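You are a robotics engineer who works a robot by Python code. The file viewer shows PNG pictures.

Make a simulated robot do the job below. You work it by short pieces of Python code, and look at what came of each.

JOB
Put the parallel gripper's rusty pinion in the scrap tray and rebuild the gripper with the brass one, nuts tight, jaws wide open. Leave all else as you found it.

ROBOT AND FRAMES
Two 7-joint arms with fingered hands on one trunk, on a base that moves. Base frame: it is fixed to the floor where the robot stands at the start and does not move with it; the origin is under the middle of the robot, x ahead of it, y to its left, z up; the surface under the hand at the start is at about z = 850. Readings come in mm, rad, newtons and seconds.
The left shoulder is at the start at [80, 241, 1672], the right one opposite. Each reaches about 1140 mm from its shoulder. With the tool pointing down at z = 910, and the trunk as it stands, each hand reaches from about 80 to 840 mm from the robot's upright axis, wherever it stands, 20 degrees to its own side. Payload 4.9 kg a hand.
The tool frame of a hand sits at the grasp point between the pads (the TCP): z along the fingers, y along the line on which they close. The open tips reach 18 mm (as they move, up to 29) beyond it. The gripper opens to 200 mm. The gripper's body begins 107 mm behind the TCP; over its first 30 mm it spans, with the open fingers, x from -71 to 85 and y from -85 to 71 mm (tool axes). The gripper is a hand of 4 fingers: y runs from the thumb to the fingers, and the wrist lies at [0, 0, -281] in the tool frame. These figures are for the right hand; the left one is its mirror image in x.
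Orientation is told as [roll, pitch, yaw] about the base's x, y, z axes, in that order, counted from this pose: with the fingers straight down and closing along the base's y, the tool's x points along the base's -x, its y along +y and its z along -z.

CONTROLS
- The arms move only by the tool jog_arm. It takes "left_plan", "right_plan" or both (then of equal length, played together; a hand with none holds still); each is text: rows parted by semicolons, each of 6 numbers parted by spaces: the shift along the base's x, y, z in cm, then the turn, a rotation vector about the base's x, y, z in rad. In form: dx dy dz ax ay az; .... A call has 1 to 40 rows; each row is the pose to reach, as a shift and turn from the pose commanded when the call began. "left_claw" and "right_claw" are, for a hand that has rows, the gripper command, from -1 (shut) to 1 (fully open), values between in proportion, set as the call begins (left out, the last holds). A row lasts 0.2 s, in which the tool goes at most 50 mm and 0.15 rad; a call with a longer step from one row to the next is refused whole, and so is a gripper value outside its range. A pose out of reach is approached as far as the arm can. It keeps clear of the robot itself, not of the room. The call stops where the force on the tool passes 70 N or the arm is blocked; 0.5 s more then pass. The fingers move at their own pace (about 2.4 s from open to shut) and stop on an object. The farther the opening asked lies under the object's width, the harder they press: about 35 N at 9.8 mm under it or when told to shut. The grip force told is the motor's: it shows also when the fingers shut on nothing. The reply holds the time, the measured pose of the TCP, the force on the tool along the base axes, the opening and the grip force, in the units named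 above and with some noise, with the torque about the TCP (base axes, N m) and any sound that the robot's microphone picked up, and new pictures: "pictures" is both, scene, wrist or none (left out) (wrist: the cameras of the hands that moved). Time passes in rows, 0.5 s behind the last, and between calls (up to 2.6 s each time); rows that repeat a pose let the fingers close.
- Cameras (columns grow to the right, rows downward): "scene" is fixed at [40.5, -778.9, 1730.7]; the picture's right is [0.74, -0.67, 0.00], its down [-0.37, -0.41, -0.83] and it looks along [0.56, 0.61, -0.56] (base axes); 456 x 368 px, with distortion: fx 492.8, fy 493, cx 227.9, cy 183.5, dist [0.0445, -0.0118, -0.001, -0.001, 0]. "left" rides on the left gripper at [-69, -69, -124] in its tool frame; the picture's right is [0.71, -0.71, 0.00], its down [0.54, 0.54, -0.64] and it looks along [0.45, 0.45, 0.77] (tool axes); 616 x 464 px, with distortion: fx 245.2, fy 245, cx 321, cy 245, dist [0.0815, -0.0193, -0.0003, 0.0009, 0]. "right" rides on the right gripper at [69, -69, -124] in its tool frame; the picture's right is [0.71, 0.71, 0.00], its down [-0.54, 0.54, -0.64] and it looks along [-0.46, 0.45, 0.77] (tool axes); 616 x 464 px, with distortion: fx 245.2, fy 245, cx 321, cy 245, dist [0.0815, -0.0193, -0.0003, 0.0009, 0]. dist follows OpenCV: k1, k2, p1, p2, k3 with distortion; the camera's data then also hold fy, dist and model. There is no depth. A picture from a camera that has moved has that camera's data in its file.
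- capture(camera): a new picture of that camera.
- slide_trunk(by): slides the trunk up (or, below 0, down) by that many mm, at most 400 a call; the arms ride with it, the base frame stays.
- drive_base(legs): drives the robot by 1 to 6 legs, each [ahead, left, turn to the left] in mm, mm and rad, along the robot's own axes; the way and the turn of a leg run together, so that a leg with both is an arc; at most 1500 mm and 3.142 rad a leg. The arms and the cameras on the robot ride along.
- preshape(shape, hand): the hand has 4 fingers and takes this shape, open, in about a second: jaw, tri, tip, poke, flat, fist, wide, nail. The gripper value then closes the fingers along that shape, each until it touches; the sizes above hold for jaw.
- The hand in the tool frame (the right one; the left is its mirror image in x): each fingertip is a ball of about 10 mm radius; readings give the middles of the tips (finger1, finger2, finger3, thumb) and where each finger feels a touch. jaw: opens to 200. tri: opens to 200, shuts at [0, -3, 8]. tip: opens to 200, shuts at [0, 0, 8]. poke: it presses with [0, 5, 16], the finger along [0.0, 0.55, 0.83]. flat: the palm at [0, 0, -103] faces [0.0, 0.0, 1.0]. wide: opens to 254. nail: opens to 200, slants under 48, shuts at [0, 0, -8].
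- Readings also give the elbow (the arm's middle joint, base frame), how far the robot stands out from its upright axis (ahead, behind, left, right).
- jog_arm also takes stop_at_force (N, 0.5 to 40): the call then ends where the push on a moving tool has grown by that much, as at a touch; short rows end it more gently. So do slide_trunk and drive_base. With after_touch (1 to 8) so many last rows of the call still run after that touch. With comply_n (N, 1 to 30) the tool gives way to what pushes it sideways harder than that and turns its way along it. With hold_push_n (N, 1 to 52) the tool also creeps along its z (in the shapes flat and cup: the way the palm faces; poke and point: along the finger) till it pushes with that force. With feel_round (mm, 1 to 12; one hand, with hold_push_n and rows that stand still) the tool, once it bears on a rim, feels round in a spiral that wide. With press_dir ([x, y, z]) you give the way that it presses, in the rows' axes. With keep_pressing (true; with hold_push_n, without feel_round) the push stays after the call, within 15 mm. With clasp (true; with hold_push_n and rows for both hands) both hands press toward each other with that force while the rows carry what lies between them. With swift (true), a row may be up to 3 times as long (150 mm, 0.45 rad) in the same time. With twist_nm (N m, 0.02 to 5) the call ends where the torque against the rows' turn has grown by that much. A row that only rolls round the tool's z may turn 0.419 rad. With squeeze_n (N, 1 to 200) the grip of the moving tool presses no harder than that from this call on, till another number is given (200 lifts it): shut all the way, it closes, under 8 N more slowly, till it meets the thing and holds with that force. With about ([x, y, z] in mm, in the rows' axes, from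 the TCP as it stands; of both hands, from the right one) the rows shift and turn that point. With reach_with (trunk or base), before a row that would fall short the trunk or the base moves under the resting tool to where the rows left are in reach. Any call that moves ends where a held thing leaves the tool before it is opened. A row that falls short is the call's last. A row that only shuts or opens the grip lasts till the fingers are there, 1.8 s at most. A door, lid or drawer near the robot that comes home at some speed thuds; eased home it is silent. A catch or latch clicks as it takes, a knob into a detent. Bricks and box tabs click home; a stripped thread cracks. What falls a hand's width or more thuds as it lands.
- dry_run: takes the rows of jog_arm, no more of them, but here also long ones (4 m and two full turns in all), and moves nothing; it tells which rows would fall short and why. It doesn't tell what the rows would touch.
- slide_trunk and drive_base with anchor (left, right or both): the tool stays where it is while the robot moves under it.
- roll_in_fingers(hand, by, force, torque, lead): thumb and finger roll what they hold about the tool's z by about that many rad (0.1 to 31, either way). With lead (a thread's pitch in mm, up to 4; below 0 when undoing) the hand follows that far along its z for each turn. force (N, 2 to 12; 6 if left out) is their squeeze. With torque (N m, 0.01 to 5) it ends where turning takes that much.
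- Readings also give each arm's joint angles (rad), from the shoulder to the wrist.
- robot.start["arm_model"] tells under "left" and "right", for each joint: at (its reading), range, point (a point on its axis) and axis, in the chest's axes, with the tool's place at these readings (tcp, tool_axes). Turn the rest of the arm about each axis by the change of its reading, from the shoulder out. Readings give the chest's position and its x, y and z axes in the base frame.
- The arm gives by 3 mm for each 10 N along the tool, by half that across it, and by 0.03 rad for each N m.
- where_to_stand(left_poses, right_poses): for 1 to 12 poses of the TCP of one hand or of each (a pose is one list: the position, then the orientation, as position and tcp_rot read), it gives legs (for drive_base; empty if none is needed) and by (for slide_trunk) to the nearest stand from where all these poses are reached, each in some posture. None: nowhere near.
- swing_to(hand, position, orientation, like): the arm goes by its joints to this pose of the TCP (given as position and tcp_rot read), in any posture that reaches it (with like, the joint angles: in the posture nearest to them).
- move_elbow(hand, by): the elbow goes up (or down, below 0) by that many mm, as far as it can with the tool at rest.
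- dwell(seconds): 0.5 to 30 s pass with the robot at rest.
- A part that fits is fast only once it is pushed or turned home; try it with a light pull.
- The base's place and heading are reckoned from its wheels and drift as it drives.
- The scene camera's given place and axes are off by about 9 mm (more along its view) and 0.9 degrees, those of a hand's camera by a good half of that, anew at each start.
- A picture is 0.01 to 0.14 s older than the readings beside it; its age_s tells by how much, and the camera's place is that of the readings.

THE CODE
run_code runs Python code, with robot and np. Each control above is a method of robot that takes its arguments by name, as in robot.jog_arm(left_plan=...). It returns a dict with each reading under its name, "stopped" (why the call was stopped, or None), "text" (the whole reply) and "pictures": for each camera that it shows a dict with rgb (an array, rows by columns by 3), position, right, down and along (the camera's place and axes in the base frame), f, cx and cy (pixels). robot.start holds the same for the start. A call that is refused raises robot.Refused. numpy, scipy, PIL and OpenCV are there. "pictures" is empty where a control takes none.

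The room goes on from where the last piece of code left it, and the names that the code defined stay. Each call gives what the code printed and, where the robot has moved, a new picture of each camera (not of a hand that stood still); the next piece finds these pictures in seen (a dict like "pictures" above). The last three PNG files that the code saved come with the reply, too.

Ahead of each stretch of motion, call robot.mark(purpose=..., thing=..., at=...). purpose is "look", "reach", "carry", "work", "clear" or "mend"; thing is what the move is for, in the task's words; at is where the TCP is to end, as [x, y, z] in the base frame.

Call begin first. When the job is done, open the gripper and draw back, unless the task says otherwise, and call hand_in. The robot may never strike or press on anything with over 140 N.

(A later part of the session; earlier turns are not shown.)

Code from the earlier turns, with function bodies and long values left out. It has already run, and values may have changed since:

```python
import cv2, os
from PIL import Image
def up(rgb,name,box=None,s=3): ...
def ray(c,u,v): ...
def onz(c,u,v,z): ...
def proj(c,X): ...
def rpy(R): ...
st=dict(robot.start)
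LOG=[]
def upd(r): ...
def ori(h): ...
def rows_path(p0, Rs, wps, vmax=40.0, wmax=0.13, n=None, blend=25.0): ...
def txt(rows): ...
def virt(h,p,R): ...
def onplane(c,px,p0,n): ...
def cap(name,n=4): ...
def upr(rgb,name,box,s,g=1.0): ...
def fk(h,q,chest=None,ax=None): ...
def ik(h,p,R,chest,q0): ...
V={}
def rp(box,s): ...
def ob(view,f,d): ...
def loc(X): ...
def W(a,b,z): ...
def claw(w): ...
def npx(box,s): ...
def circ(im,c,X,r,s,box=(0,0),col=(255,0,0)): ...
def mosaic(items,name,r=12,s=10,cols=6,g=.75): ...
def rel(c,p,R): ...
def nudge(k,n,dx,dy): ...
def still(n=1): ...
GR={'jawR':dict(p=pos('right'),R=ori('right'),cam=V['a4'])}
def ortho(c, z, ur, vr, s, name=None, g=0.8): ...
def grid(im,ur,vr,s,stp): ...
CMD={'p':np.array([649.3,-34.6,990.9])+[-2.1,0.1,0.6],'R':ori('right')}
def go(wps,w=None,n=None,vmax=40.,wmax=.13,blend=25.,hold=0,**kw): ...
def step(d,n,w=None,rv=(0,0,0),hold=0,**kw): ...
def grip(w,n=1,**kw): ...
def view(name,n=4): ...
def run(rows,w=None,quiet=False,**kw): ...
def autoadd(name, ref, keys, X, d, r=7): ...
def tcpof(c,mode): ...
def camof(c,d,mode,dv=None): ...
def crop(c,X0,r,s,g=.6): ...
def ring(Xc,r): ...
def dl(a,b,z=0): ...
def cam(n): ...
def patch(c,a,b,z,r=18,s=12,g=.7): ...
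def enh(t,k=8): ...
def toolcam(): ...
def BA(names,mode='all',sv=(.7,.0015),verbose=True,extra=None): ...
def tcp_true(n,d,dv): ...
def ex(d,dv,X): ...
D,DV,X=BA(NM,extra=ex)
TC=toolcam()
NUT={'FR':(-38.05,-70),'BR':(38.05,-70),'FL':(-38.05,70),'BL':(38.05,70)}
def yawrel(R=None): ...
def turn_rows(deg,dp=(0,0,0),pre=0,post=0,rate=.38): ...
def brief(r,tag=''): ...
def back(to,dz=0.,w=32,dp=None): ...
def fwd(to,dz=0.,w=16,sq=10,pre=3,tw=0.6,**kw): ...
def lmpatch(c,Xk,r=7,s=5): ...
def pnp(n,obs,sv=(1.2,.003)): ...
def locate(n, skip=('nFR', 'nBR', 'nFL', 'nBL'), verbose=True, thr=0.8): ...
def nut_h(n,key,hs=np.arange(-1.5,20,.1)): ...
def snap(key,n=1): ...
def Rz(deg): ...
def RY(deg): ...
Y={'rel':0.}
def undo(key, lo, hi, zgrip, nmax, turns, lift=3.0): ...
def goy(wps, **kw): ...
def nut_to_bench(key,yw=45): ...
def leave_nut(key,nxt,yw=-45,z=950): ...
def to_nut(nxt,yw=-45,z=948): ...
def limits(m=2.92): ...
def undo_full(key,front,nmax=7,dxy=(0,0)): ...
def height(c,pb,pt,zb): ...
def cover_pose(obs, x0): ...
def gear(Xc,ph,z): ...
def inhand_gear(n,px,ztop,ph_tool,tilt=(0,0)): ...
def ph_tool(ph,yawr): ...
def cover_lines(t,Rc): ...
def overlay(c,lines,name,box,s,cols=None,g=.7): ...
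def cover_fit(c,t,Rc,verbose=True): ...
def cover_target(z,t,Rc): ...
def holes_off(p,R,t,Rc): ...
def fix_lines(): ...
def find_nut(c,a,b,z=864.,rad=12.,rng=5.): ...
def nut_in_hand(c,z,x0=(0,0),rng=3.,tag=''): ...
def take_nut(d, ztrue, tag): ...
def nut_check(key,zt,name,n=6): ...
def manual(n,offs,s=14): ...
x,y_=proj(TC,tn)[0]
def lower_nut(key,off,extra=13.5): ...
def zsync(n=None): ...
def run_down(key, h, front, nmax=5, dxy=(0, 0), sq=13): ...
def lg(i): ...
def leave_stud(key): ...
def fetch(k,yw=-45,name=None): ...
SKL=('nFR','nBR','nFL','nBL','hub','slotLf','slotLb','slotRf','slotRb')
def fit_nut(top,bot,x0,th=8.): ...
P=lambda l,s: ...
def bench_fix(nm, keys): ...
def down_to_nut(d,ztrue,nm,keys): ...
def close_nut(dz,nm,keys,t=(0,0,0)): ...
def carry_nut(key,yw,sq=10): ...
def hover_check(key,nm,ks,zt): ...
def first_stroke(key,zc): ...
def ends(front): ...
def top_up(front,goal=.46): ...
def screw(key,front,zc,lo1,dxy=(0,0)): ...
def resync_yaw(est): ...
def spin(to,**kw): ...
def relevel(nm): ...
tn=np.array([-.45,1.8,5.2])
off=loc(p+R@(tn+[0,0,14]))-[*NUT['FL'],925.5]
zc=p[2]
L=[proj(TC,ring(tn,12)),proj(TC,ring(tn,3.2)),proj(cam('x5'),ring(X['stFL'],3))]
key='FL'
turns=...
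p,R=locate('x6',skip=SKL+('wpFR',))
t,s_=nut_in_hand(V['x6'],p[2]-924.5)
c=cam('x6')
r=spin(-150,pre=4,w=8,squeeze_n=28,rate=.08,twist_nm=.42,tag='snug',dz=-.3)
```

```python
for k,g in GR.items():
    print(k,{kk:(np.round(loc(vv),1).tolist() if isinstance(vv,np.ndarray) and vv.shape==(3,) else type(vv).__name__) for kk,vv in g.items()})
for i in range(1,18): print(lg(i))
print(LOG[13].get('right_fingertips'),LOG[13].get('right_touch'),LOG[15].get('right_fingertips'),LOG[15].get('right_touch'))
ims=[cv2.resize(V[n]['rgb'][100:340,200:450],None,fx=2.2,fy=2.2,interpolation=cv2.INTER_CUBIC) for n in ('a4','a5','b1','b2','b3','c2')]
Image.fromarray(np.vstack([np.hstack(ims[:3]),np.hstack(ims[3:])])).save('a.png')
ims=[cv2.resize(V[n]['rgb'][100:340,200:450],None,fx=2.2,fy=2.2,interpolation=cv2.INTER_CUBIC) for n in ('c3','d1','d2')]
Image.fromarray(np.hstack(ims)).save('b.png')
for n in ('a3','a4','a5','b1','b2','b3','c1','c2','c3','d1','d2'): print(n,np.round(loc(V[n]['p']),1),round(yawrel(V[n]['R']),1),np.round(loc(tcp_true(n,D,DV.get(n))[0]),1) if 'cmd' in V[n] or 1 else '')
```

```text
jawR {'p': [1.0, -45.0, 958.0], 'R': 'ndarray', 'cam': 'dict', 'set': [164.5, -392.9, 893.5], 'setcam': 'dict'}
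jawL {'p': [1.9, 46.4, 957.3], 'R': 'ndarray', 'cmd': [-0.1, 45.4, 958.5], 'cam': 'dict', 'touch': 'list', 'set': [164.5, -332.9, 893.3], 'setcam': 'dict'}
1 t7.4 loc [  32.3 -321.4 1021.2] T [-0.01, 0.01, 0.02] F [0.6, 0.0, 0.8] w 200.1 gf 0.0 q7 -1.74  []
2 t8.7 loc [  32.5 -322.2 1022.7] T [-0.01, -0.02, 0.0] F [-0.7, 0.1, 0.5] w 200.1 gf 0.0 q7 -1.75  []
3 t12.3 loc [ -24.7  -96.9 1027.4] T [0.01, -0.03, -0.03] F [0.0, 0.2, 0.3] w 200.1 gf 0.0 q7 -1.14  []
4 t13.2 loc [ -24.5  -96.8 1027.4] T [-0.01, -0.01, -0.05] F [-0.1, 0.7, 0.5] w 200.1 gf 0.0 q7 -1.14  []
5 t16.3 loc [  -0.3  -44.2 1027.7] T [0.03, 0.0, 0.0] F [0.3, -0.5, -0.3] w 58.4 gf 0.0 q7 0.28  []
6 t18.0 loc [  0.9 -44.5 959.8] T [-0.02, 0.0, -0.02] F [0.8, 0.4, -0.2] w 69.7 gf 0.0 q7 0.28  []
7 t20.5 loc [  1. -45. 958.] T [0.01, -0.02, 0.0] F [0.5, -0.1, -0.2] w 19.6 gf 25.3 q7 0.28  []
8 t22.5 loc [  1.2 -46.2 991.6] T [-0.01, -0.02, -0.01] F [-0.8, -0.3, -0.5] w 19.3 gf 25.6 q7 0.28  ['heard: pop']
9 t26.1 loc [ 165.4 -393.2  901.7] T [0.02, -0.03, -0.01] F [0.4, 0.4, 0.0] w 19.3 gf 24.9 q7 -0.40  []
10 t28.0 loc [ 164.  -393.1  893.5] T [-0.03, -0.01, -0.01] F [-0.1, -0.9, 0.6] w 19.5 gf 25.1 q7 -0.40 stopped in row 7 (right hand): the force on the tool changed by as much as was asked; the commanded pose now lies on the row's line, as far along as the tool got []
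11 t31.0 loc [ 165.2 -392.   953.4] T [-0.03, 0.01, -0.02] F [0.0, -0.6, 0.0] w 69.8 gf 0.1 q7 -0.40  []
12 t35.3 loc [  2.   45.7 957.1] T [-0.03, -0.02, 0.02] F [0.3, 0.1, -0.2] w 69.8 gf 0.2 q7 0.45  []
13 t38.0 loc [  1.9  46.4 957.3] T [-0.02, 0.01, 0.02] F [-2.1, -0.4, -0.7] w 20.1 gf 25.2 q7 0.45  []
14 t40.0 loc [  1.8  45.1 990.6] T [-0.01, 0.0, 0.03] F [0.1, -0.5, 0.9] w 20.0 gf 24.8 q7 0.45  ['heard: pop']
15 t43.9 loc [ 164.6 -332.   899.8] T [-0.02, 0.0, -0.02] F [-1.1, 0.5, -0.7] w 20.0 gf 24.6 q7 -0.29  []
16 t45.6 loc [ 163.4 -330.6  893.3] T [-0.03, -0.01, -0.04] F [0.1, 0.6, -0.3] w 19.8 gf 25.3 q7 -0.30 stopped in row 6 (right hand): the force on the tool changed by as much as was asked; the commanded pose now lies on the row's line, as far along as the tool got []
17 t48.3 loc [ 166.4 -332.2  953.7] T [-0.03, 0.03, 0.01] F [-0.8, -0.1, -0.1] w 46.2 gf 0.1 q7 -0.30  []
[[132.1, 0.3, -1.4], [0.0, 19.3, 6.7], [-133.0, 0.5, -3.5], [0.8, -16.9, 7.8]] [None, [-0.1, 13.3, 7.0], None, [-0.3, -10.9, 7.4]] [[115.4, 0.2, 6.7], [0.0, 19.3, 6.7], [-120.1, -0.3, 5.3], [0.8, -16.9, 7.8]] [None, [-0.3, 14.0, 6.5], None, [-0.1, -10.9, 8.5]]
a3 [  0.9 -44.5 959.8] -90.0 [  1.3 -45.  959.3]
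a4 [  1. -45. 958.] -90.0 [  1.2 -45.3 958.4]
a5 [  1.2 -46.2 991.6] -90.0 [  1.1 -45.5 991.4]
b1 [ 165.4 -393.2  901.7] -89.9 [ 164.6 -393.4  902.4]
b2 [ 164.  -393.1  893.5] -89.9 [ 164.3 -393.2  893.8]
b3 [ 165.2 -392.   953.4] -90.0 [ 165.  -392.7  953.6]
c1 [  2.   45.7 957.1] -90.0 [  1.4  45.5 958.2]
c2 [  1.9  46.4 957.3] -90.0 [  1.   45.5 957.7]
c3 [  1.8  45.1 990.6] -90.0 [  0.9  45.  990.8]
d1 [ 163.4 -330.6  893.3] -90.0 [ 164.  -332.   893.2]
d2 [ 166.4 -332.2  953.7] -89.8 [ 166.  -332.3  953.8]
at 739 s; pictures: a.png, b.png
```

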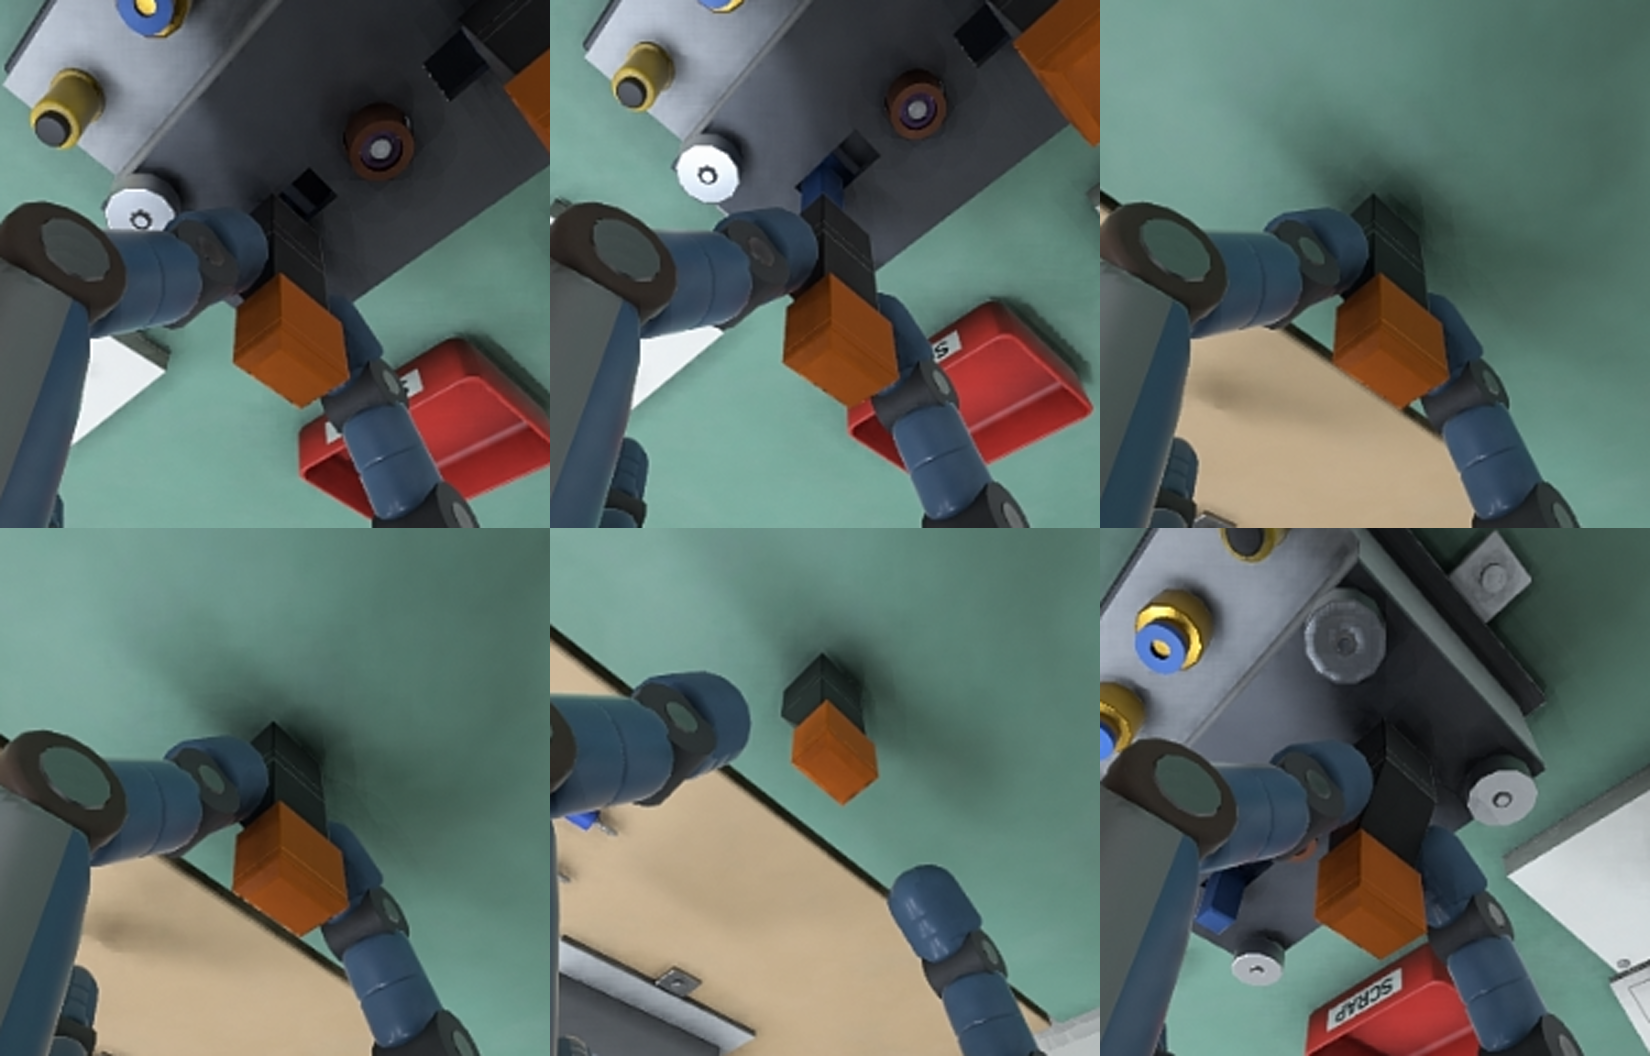

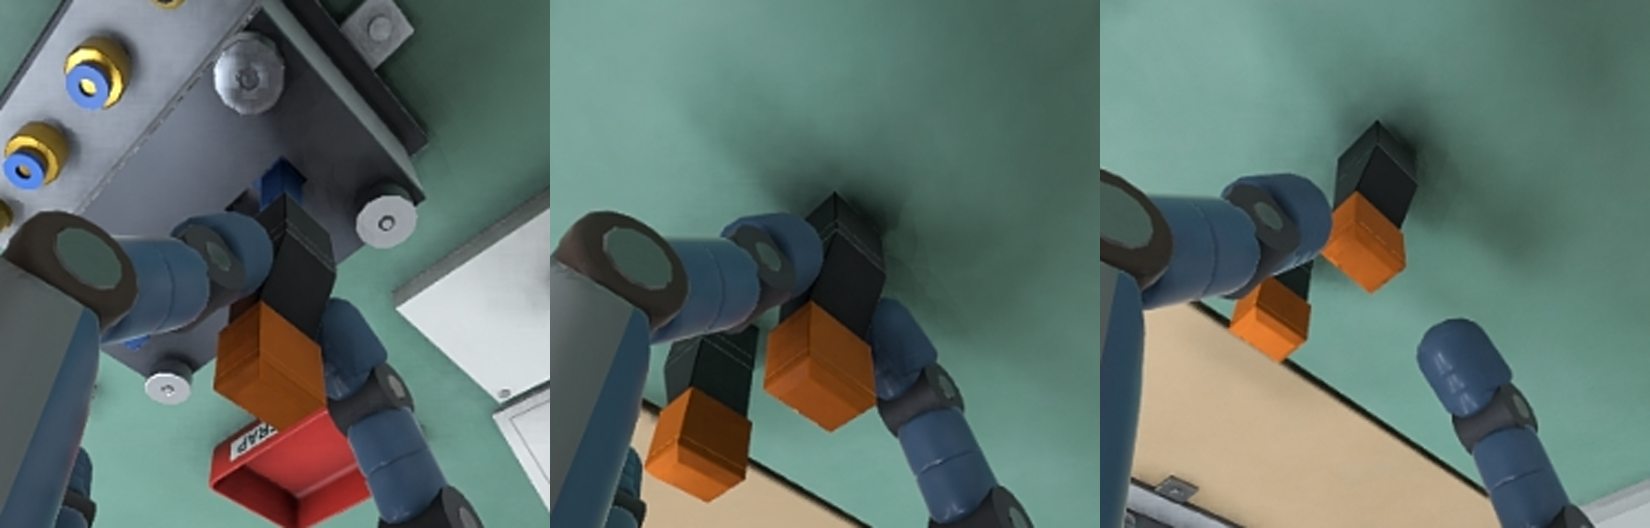

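```python
robot.mark(purpose='clear',thing="tight nut (FL)",at=W(*NUT['FL'],966).tolist())
r=run([[0,0,z,0,0,0] for z in (0,.5,4,14,28,38)],w=28,quiet=True); brief(r,'up')
view('doneFL',4); relevel('doneFL')
robot.mark(purpose='reach',thing="the left jaw finger",at=W(164.3,-332.3,893.5).tolist())
r=upd(robot.preshape(shape='tip',hand='right')); brief(r,'tip')
view('y0',6); locate('y0',skip=SKL+('wpFR',))
r=goy([(-20,40,980,-112),(150,-300,975,-90),(164.3,-332.3,952,-90)],w=50,blend=30,vmax=38,quiet=True); brief(r,'over'); print(np.round(rpy(ori('right')),4).tolist())
view('y1',8)
up(V['y0']['rgb'],'a.png',(0,0,616,464),2)
Image.fromarray(np.hstack([overlay(V[n],[],None,(270,130,380,280),6,g=.6) for n in ('d2','y1')])).save('b.png')
im=grid(ortho(cam('y0'),931.5,(-20,20),(-50,50),10,g=.6),(-20,20),(-50,50),10,5); Image.fromarray(im).save('c.png')
```

```text
up t 741.0 loc [-39.9  70.7 968.1] yaw -116 F [-1.0, 0.5, -0.3] T [-0.03, 0.0, 0.01] w 27.4 gf 0.0 spare 23.6 -22.5 touch None  []
doneFL true tcp [-38.7  70.8 967. ] read [-39.9  70.7 968.1] rpy [-0.0028, -0.0021] {'stepFL': 0.33, 'wpscr': 0.1, 'tabL': 0.16, 'rpBL': 0.35}
  tilt [-0.0039, -0.0006]
tip t 741.9 loc [-39.72  70.57 967.9 ] yaw -116 F [-0.4, 0.0, 0.2] T [0.01, 0.01, 0.03] w 192.5 gf 0.1 spare 141.3 -139.5 touch None  []
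y0 true tcp [-38.8  70.6 967.9] read [-39.72  70.57 967.9 ] rpy [-0.0026, 0.0007] {'fitL': 0.15, 'silL': 0.58, 'silR': 0.1, 'stepFL': 0.55, 'rpBL': 0.11}
over t 746.1 loc [ 166.49 -330.8   948.  ] yaw -90 F [-0.2, -0.1, -0.5] T [-0.02, -0.02, 0.0] w 49.4 gf 0.0 spare 143.1 -145.6 touch None  []
[0.0, 0.005, -1.426]
at 746 s; pictures: scene, right, a.png, b.png, c.png
```

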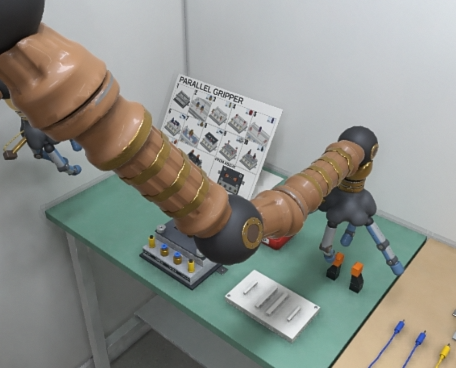

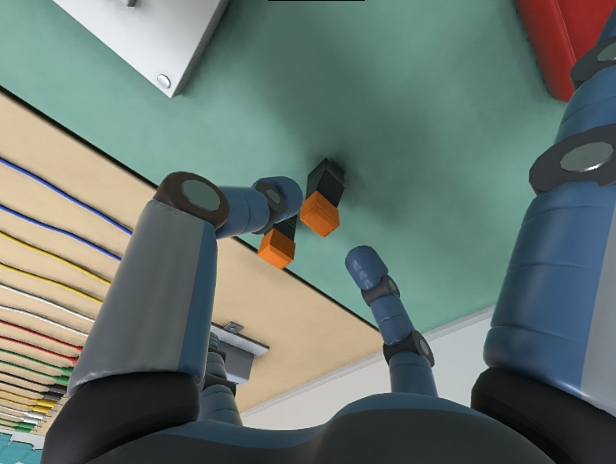

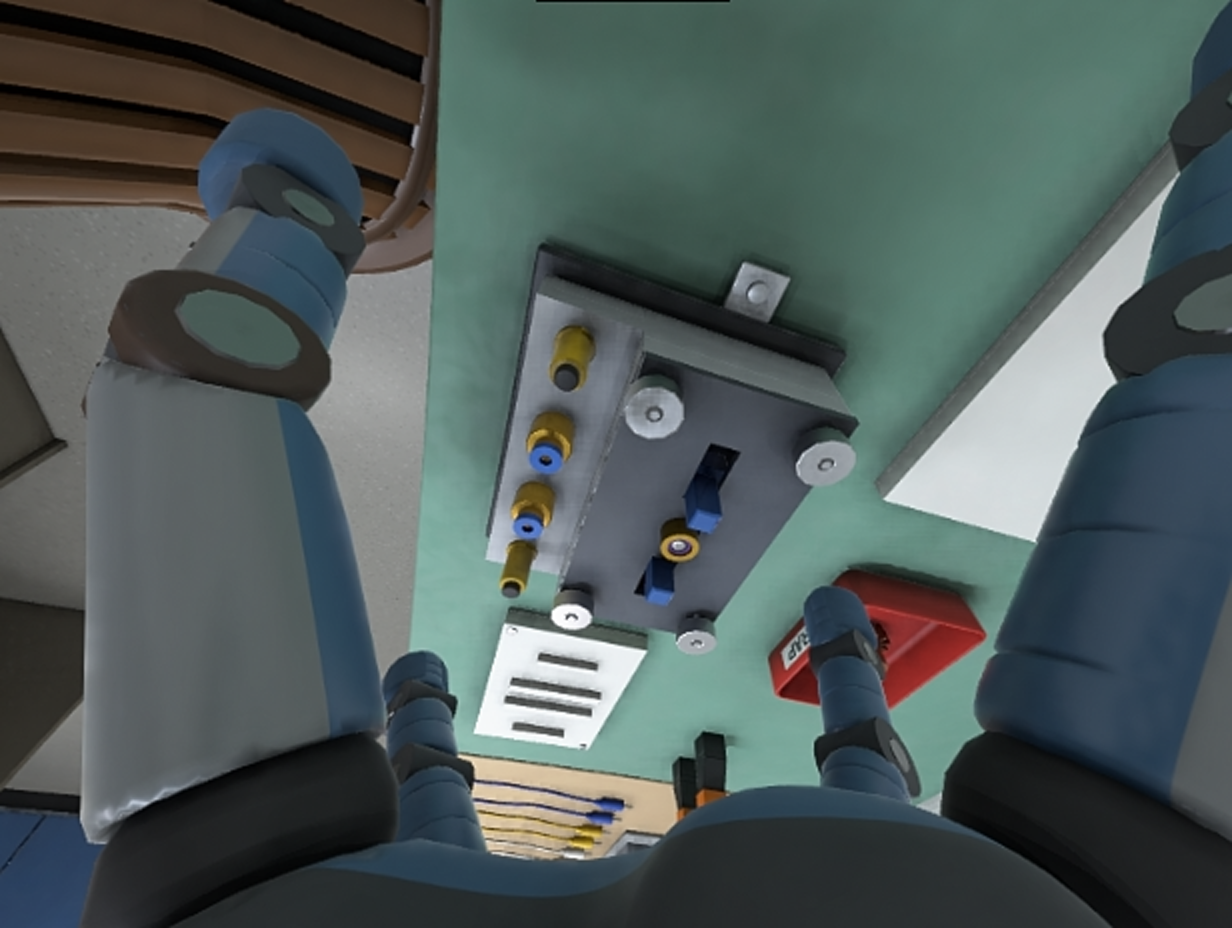

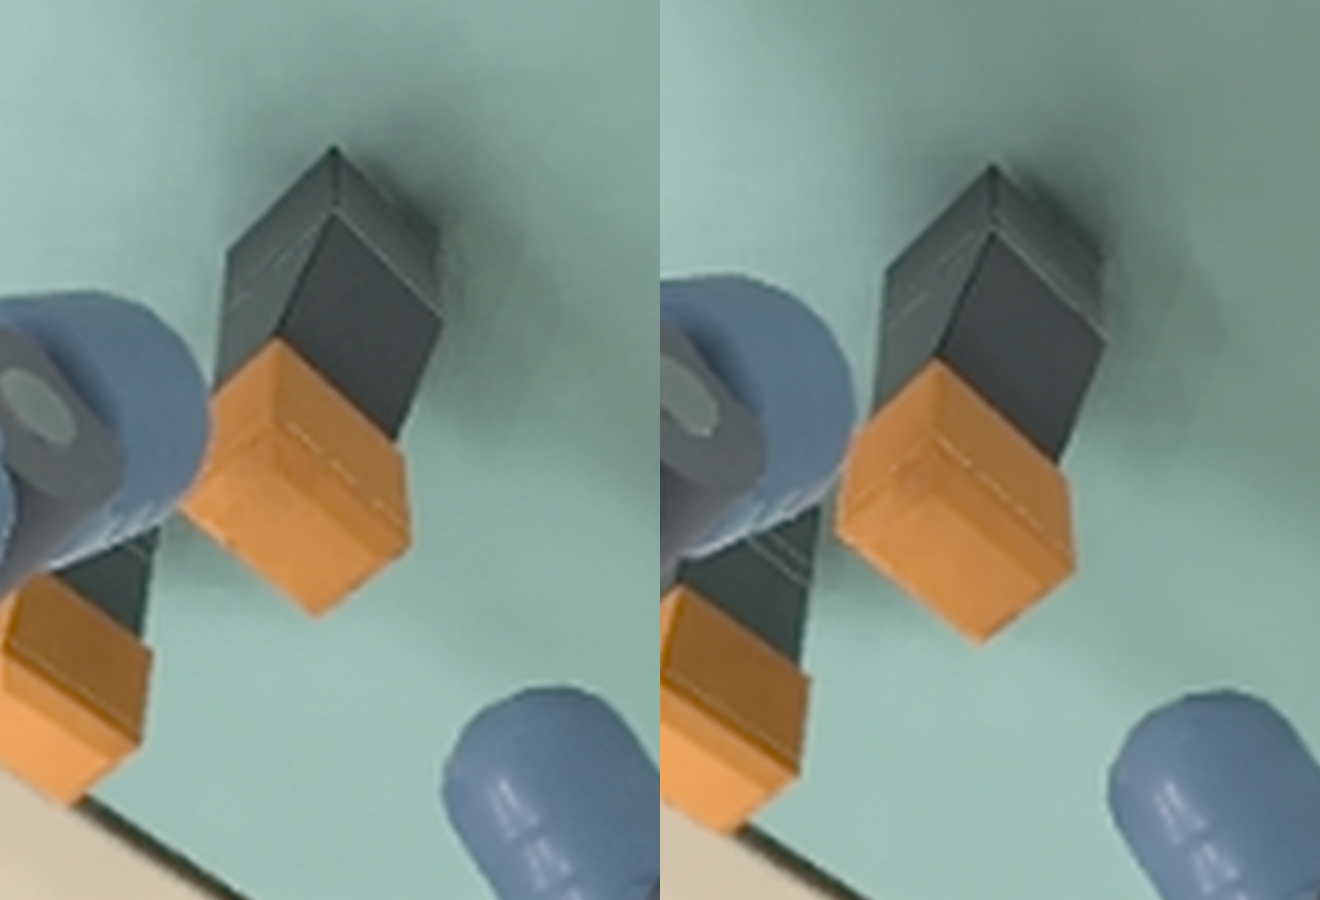

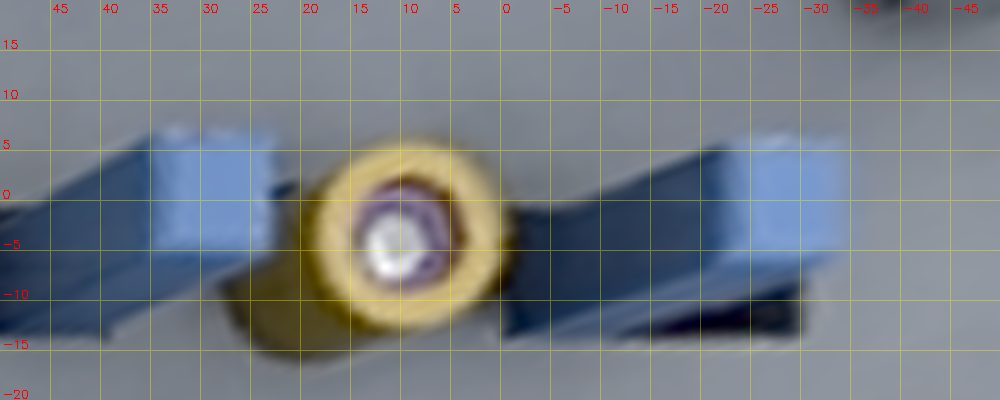

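```python
print('read',loc(V['y1']['p']),'cam',loc(tcpof(V['y1'],'cam')[0]),'cmd',loc(CMD['p']))
V['y1']['cmd']=(V['y1']['p']+tcpof(V['y1'],'cam')[0])/2
g=lambda X_,Y_:np.array([270+X_/6,130+Y_/6])
F={'d2':{'f0':g(335,147),'fL':g(226,258),'fR':g(442,240),'pfar':g(318,618),'pR':g(411,545),'pn':g(277,337),'kR':g(443,320)},
   'y1':{'f0':g(333,162),'fL':g(224,274),'fR':g(441,256),'pfar':g(321,645),'pR':g(416,570),'pn':g(279,358),'kR':g(446,340),'pL':g(176,530)}}
for n in F:
    c=cam(n); print(n,loc(tcp_true(n,D,DV.get(n))[0]),{k:np.round(loc(onz(c,*px,850 if k[0]=='f' else 922.)),1).tolist() for k,px in F[n].items() if k in ('f0','fL','fR','pfar','pR','pL')})
Image.fromarray(np.hstack([overlay(V[n],[],None,(285,175,365,305),7,g=.5) for n in ('c2','d1')])).save('a.png')
```

```text
read [ 166.49 -330.8   948.  ] cam [ 166.63 -333.12  948.14] cmd [ 164.3 -332.3  952. ]
d2 [ 166.   -332.32  953.83] {'f0': [153.9, -320.2, 850.0], 'fL': [154.2, -345.1, 850.0], 'fR': [176.5, -318.3, 850.0], 'pfar': [177.5, -346.7, 922.0], 'pR': [177.5, -330.0, 922.0]}
y1 [ 166.58 -331.88  948.04] {'f0': [154.2, -319.0, 850.0], 'fL': [154.6, -343.5, 850.0], 'fR': [176.7, -317.3, 850.0], 'pfar': [178.2, -345.6, 922.0], 'pR': [178.1, -328.9, 922.0], 'pL': [153.0, -345.6, 922.0]}
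at 746 s; pictures: a.png
```

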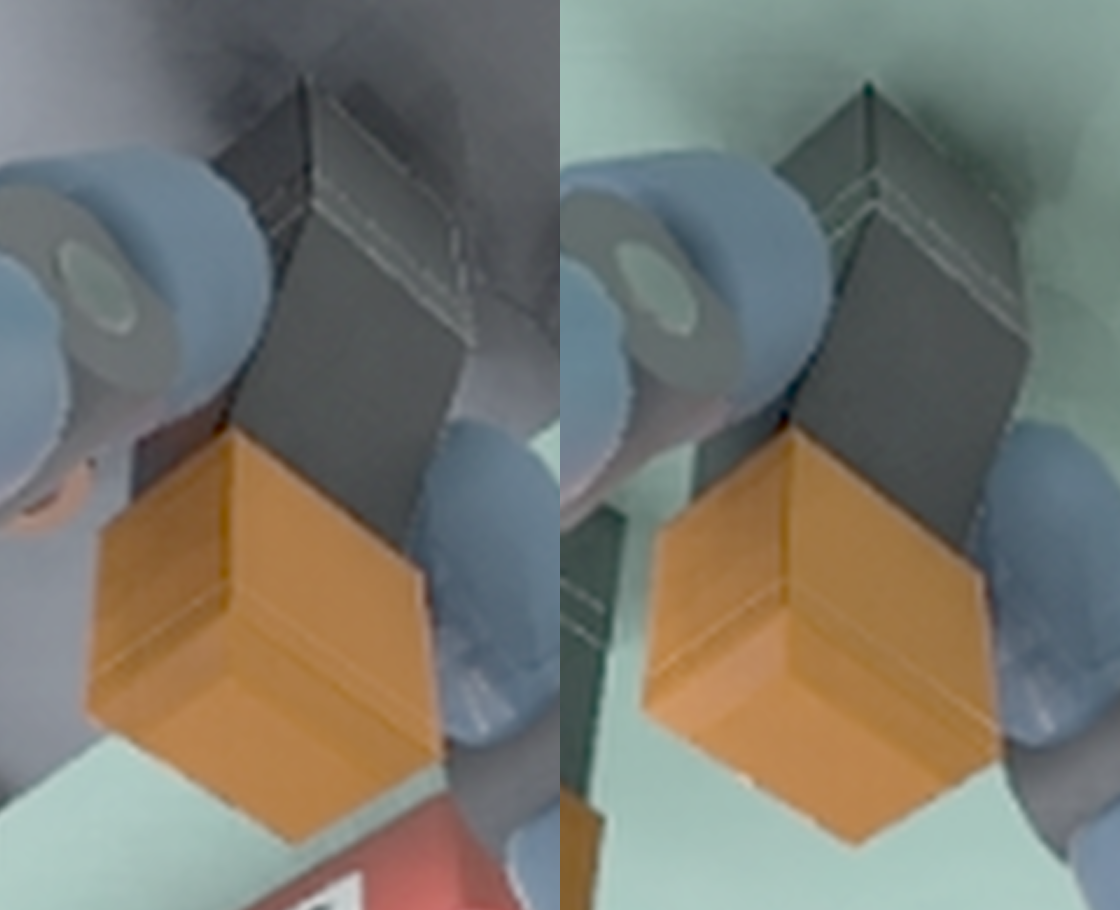

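```python
def intool(px,z):
    d=ray(TC,*px); o=TC['position']; return o+d*(z-o[2])/d[2]
h=lambda X_,Y_:np.array([285+X_/7,175+Y_/7])
JL=dict(f0=intool(h(308,80),43.3),pfar=intool(h(296,846),-28.7),pL=intool(h(82,708),-28.7),pR=intool(h(441,763),-28.7))
print({k:np.round(t_,1).tolist() for k,t_ in JL.items()})
c=cam('y1'); p,R=tcp_true('y1',D,None)
tg=[loc(onz(c,*F['y1'][k],850 if k=='f0' else 922.)-RY(-90)@JL[k]) for k in JL]; print(np.round(tg,1))
tgt=np.mean(tg,0); tgt[0]+=.8; tgt[2]=893.6; d=tgt-loc(p); print(tgt,d)
CMD['p']=p.copy()
r=run([np.r_[dl(d[0]*t,d[1]*t,d[2]*s_),0,0,0] for t,s_ in ((.6,.08),(1,.35),(1,.68),(1,.92),(1,1))],w=44,quiet=True); brief(r,'down')
view('y2',4)
if not r['stopped'] and r.get('right_touch') is None:
    r=grip(0,2,squeeze_n=25,quiet=True); brief(r,'grip'); print(r['right_fingertips'])
view('y3',6)
Image.fromarray(np.hstack([overlay(V[n],[],None,(285,175,365,305),6,g=.5) for n in ('d1','y2','y3')])).save('a.png')
```

```text
{'f0': [13.3, -10.0, 43.3], 'pfar': [-14.0, 15.0, -28.7], 'pL': [-14.1, -10.0, -28.7], 'pR': [2.3, 15.6, -28.7]}
[[ 164.3 -332.4  893.3]
 [ 163.2 -331.6  893.3]
 [ 163.  -331.5  893.3]
 [ 162.5 -331.1  893.3]]
[ 164.03 -331.66  893.6 ] [ -2.55   0.23 -54.44]
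down t 747.5 loc [ 161.78 -332.53  895.9 ] yaw -90 F [0.5, 0.1, 0.6] T [0.0, -0.02, 0.0] w 43.9 gf 0.1 spare 145.9 -146.3 touch None  []
grip t 749.4 loc [ 161.6 -332.4  895.8] yaw -90 F [0.8, -0.8, -0.6] T [0.01, 0.01, -0.03] w 20.6 gf 25.7 spare 129.4 -128.6 touch [None, [0.3, 13.2, 7.4], None, [-0.6, -10.8, 6.8]]  []
[[129.4, -0.3, -0.6], [-0.2, 19.8, 7.7], [-128.6, -0.2, -1.0], [0.2, -17.2, 7.8]]
at 749 s; pictures: scene, right, a.png
```

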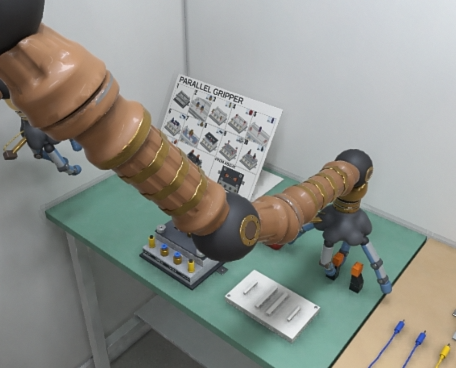

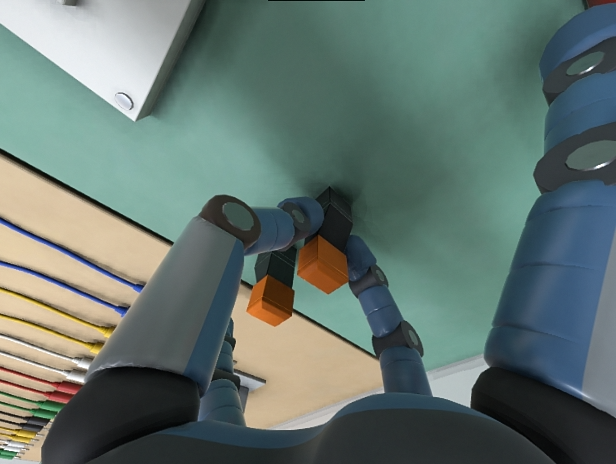

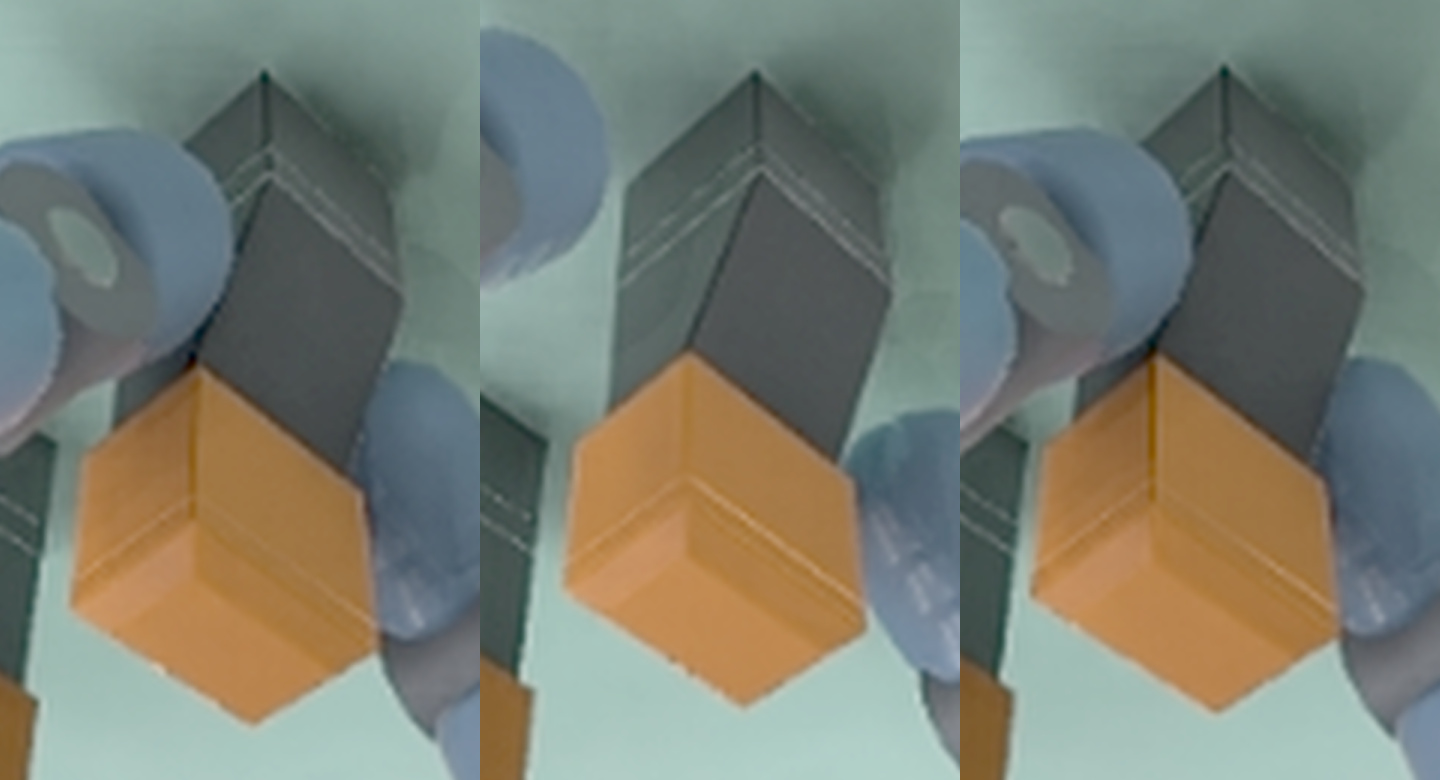

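```python
CMD['p']=W(162.2,-332.3,895.3)
robot.mark(purpose='carry',thing="left jaw finger onto its post",at=W(1,26.5,960).tolist())
r=goy([(162.2,-332.3,935,-90),(130,-260,1003,-90),(1,26.5,1003,-90),(1,26.5,990,-90)],blend=28,vmax=36,quiet=True); brief(r,'hover'); print(r['right_fingertips'])
view('y4',8); p,R=locate('y4',skip=('hub','slotLf','slotLb','slotRf','slotRb','wpFR'))
Image.fromarray(np.hstack([overlay(V[n],[],None,(285,155,365,305),6,g=.5) for n in ('c2','c3','y4')])).save('a.png')
upr(cap('left',6)['rgb'],'b.png',(0,70,190,230),6,.6)
```

```text
hover t 753.4 loc [  1.7   27.79 991.6 ] yaw -90 F [0.1, -0.2, -0.3] T [0.04, 0.0, 0.0] w 20.9 gf 24.3 spare 115.1 -115.4 touch [None, [-1.0, 12.6, 7.9], None, [-0.2, -11.1, 6.4]]  []
[[115.1, -0.6, 6.6], [-0.2, 19.8, 7.7], [-115.4, -0.2, 7.0], [0.2, -17.2, 7.8]]
y4 true tcp [  0.8  27.1 992. ] read [  1.7   27.79 991.6 ] rpy [-0.0013, 0.0013] {'nBR': 0.13, 'nBL': 0.54, 'fitL': 0.12, 'silL': 0.42, 'silR': 0.27, 'stepFL': 3.08, 'wpscr': 0.14, 'tabL': 0.13, 'chBR': 0.23, 'rpBL': 0.56}
at 753 s; pictures: scene, right, a.png, b.png
```

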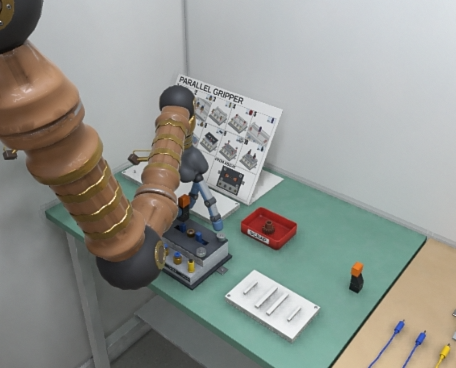

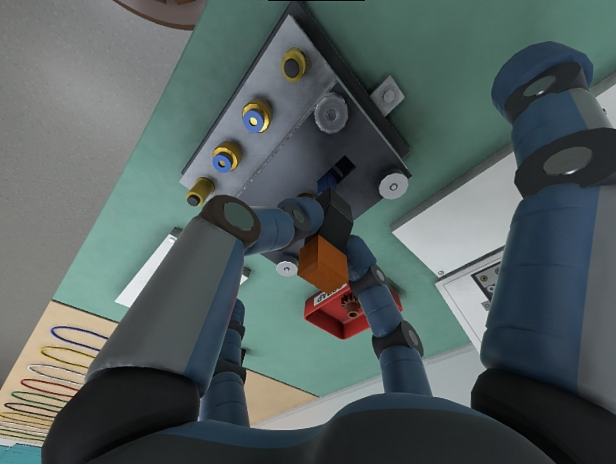

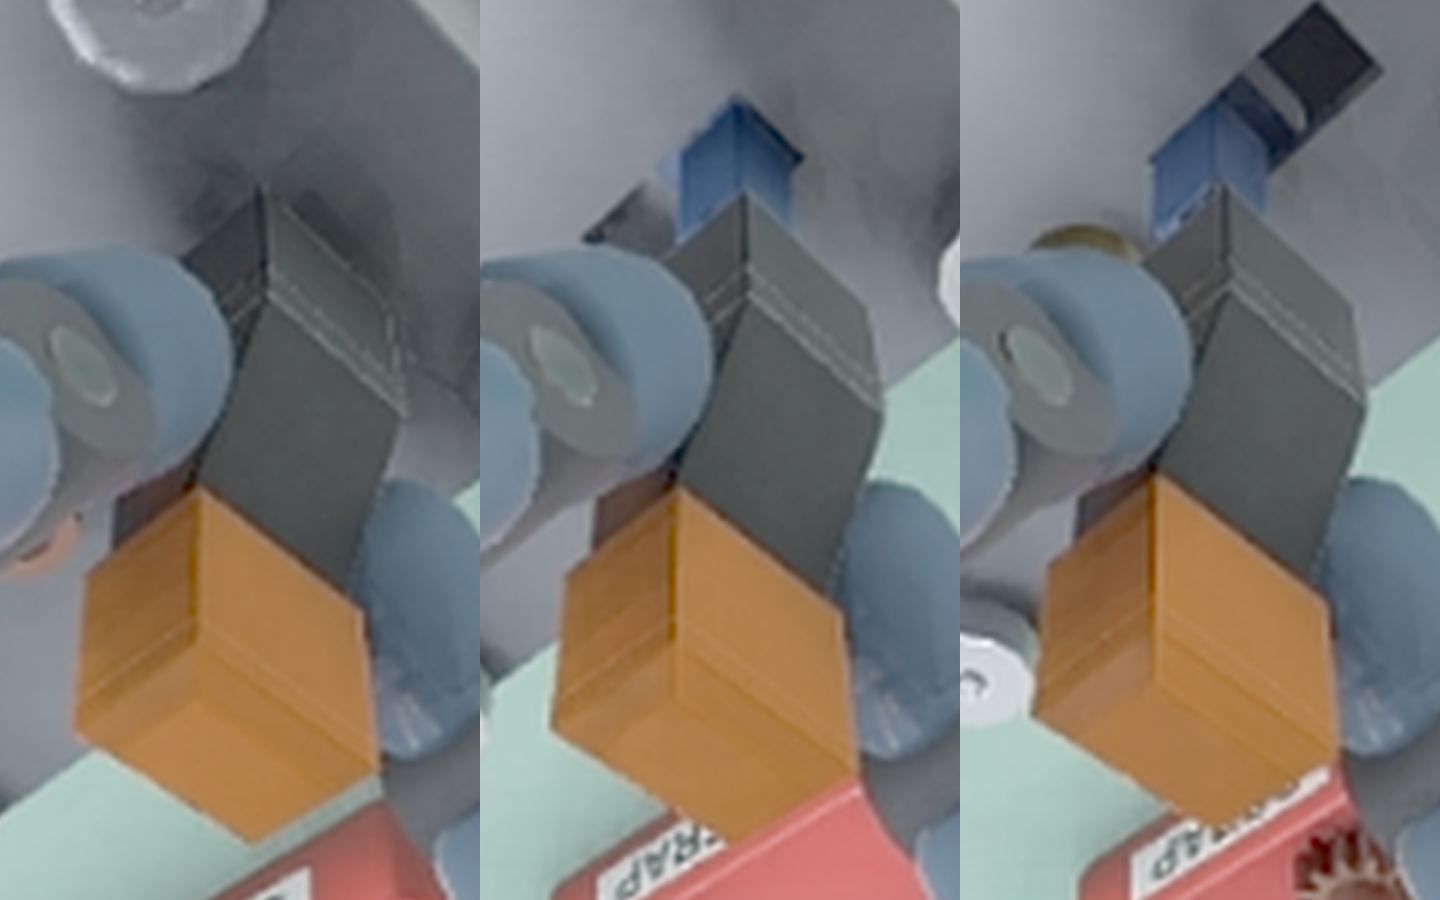

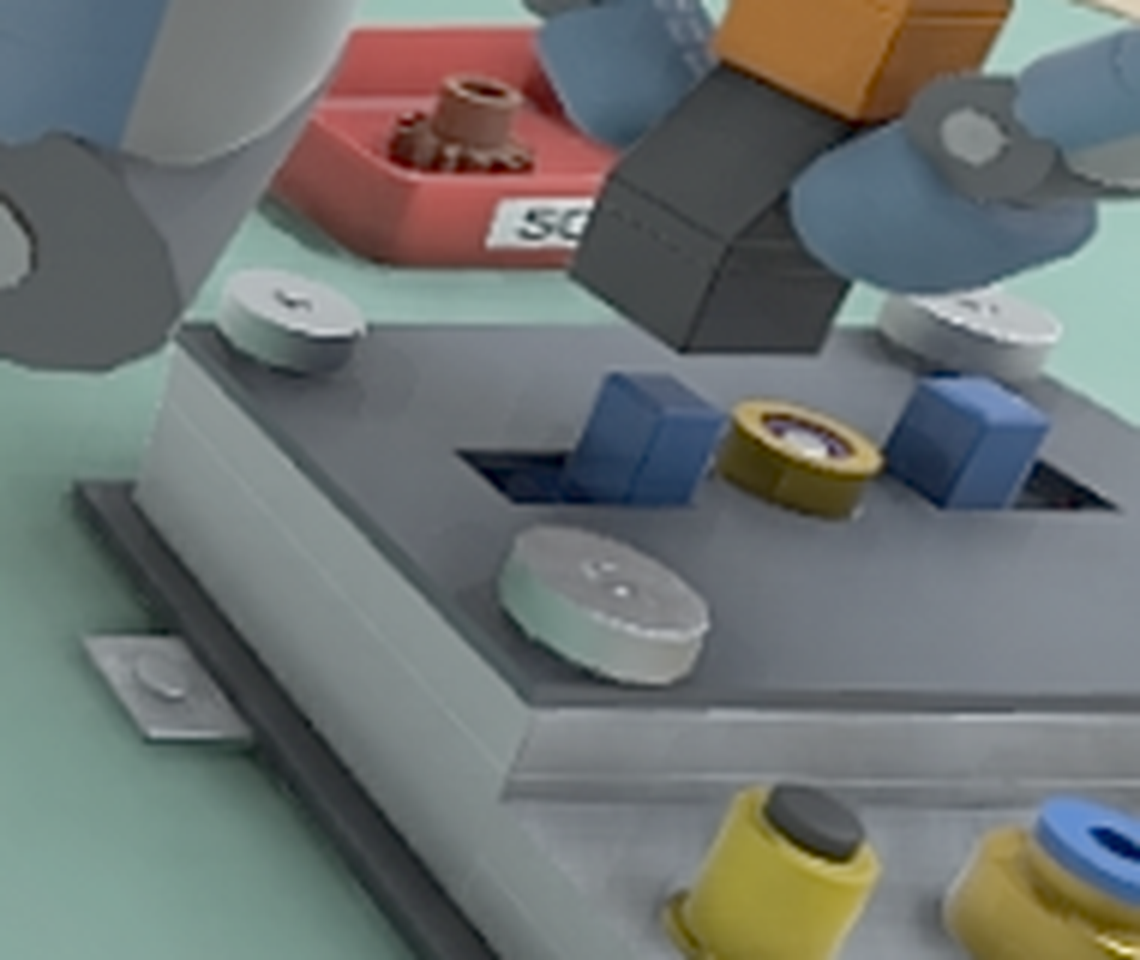

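```python
Image.fromarray(np.hstack([overlay(V[n],[],None,(312,165,346,210),15,g=.45) for n in ('c2','c3','y4')])).save('a.png')
Image.fromarray(np.hstack([overlay(V[n],[],None,(292,228,352,300),8,g=.8) for n in ('c2','y3','y4')])).save('b.png')
for n in ('c2','c3'): locate(n,skip=('slotLf','slotLb','slotRf','slotRb','wpFR','stepFL'))
p,R=locate('y4',skip=('hub','slotLf','slotLb','slotRf','slotRb','wpFR','stepFL'))
```

```text
c2 true tcp [  1.   45.4 957.3] read [  1.9   46.36 957.3 ] rpy [-0.0031, -0.0074] {'nBR': 0.08, 'nBL': 0.28, 'fitL': 0.1, 'silL': 0.05, 'silR': 0.02, 'wpscr': 0.12, 'tabL': 0.2, 'chBR': 0.17}
c3 true tcp [  0.6  45.9 991.1] read [  1.81  45.06 990.6 ] rpy [0.0007, -0.0068] {'nBR': 0.05, 'nBL': 0.32, 'fitL': 0.14, 'silL': 0.12, 'silR': 0.18, 'wpscr': 0.1, 'tabL': 0.22, 'chBR': 0.15}
y4 true tcp [  0.7  26.9 991.7] read [  1.7   27.79 991.6 ] rpy [-0.0002, 0.0004] {'nBR': 0.13, 'nBL': 0.3, 'fitL': 0.28, 'silL': 0.13, 'silR': 0.18, 'wpscr': 0.15, 'tabL': 0.31, 'chBR': 0.24, 'rpBL': 0.4}
at 753 s; pictures: a.png, b.png
```

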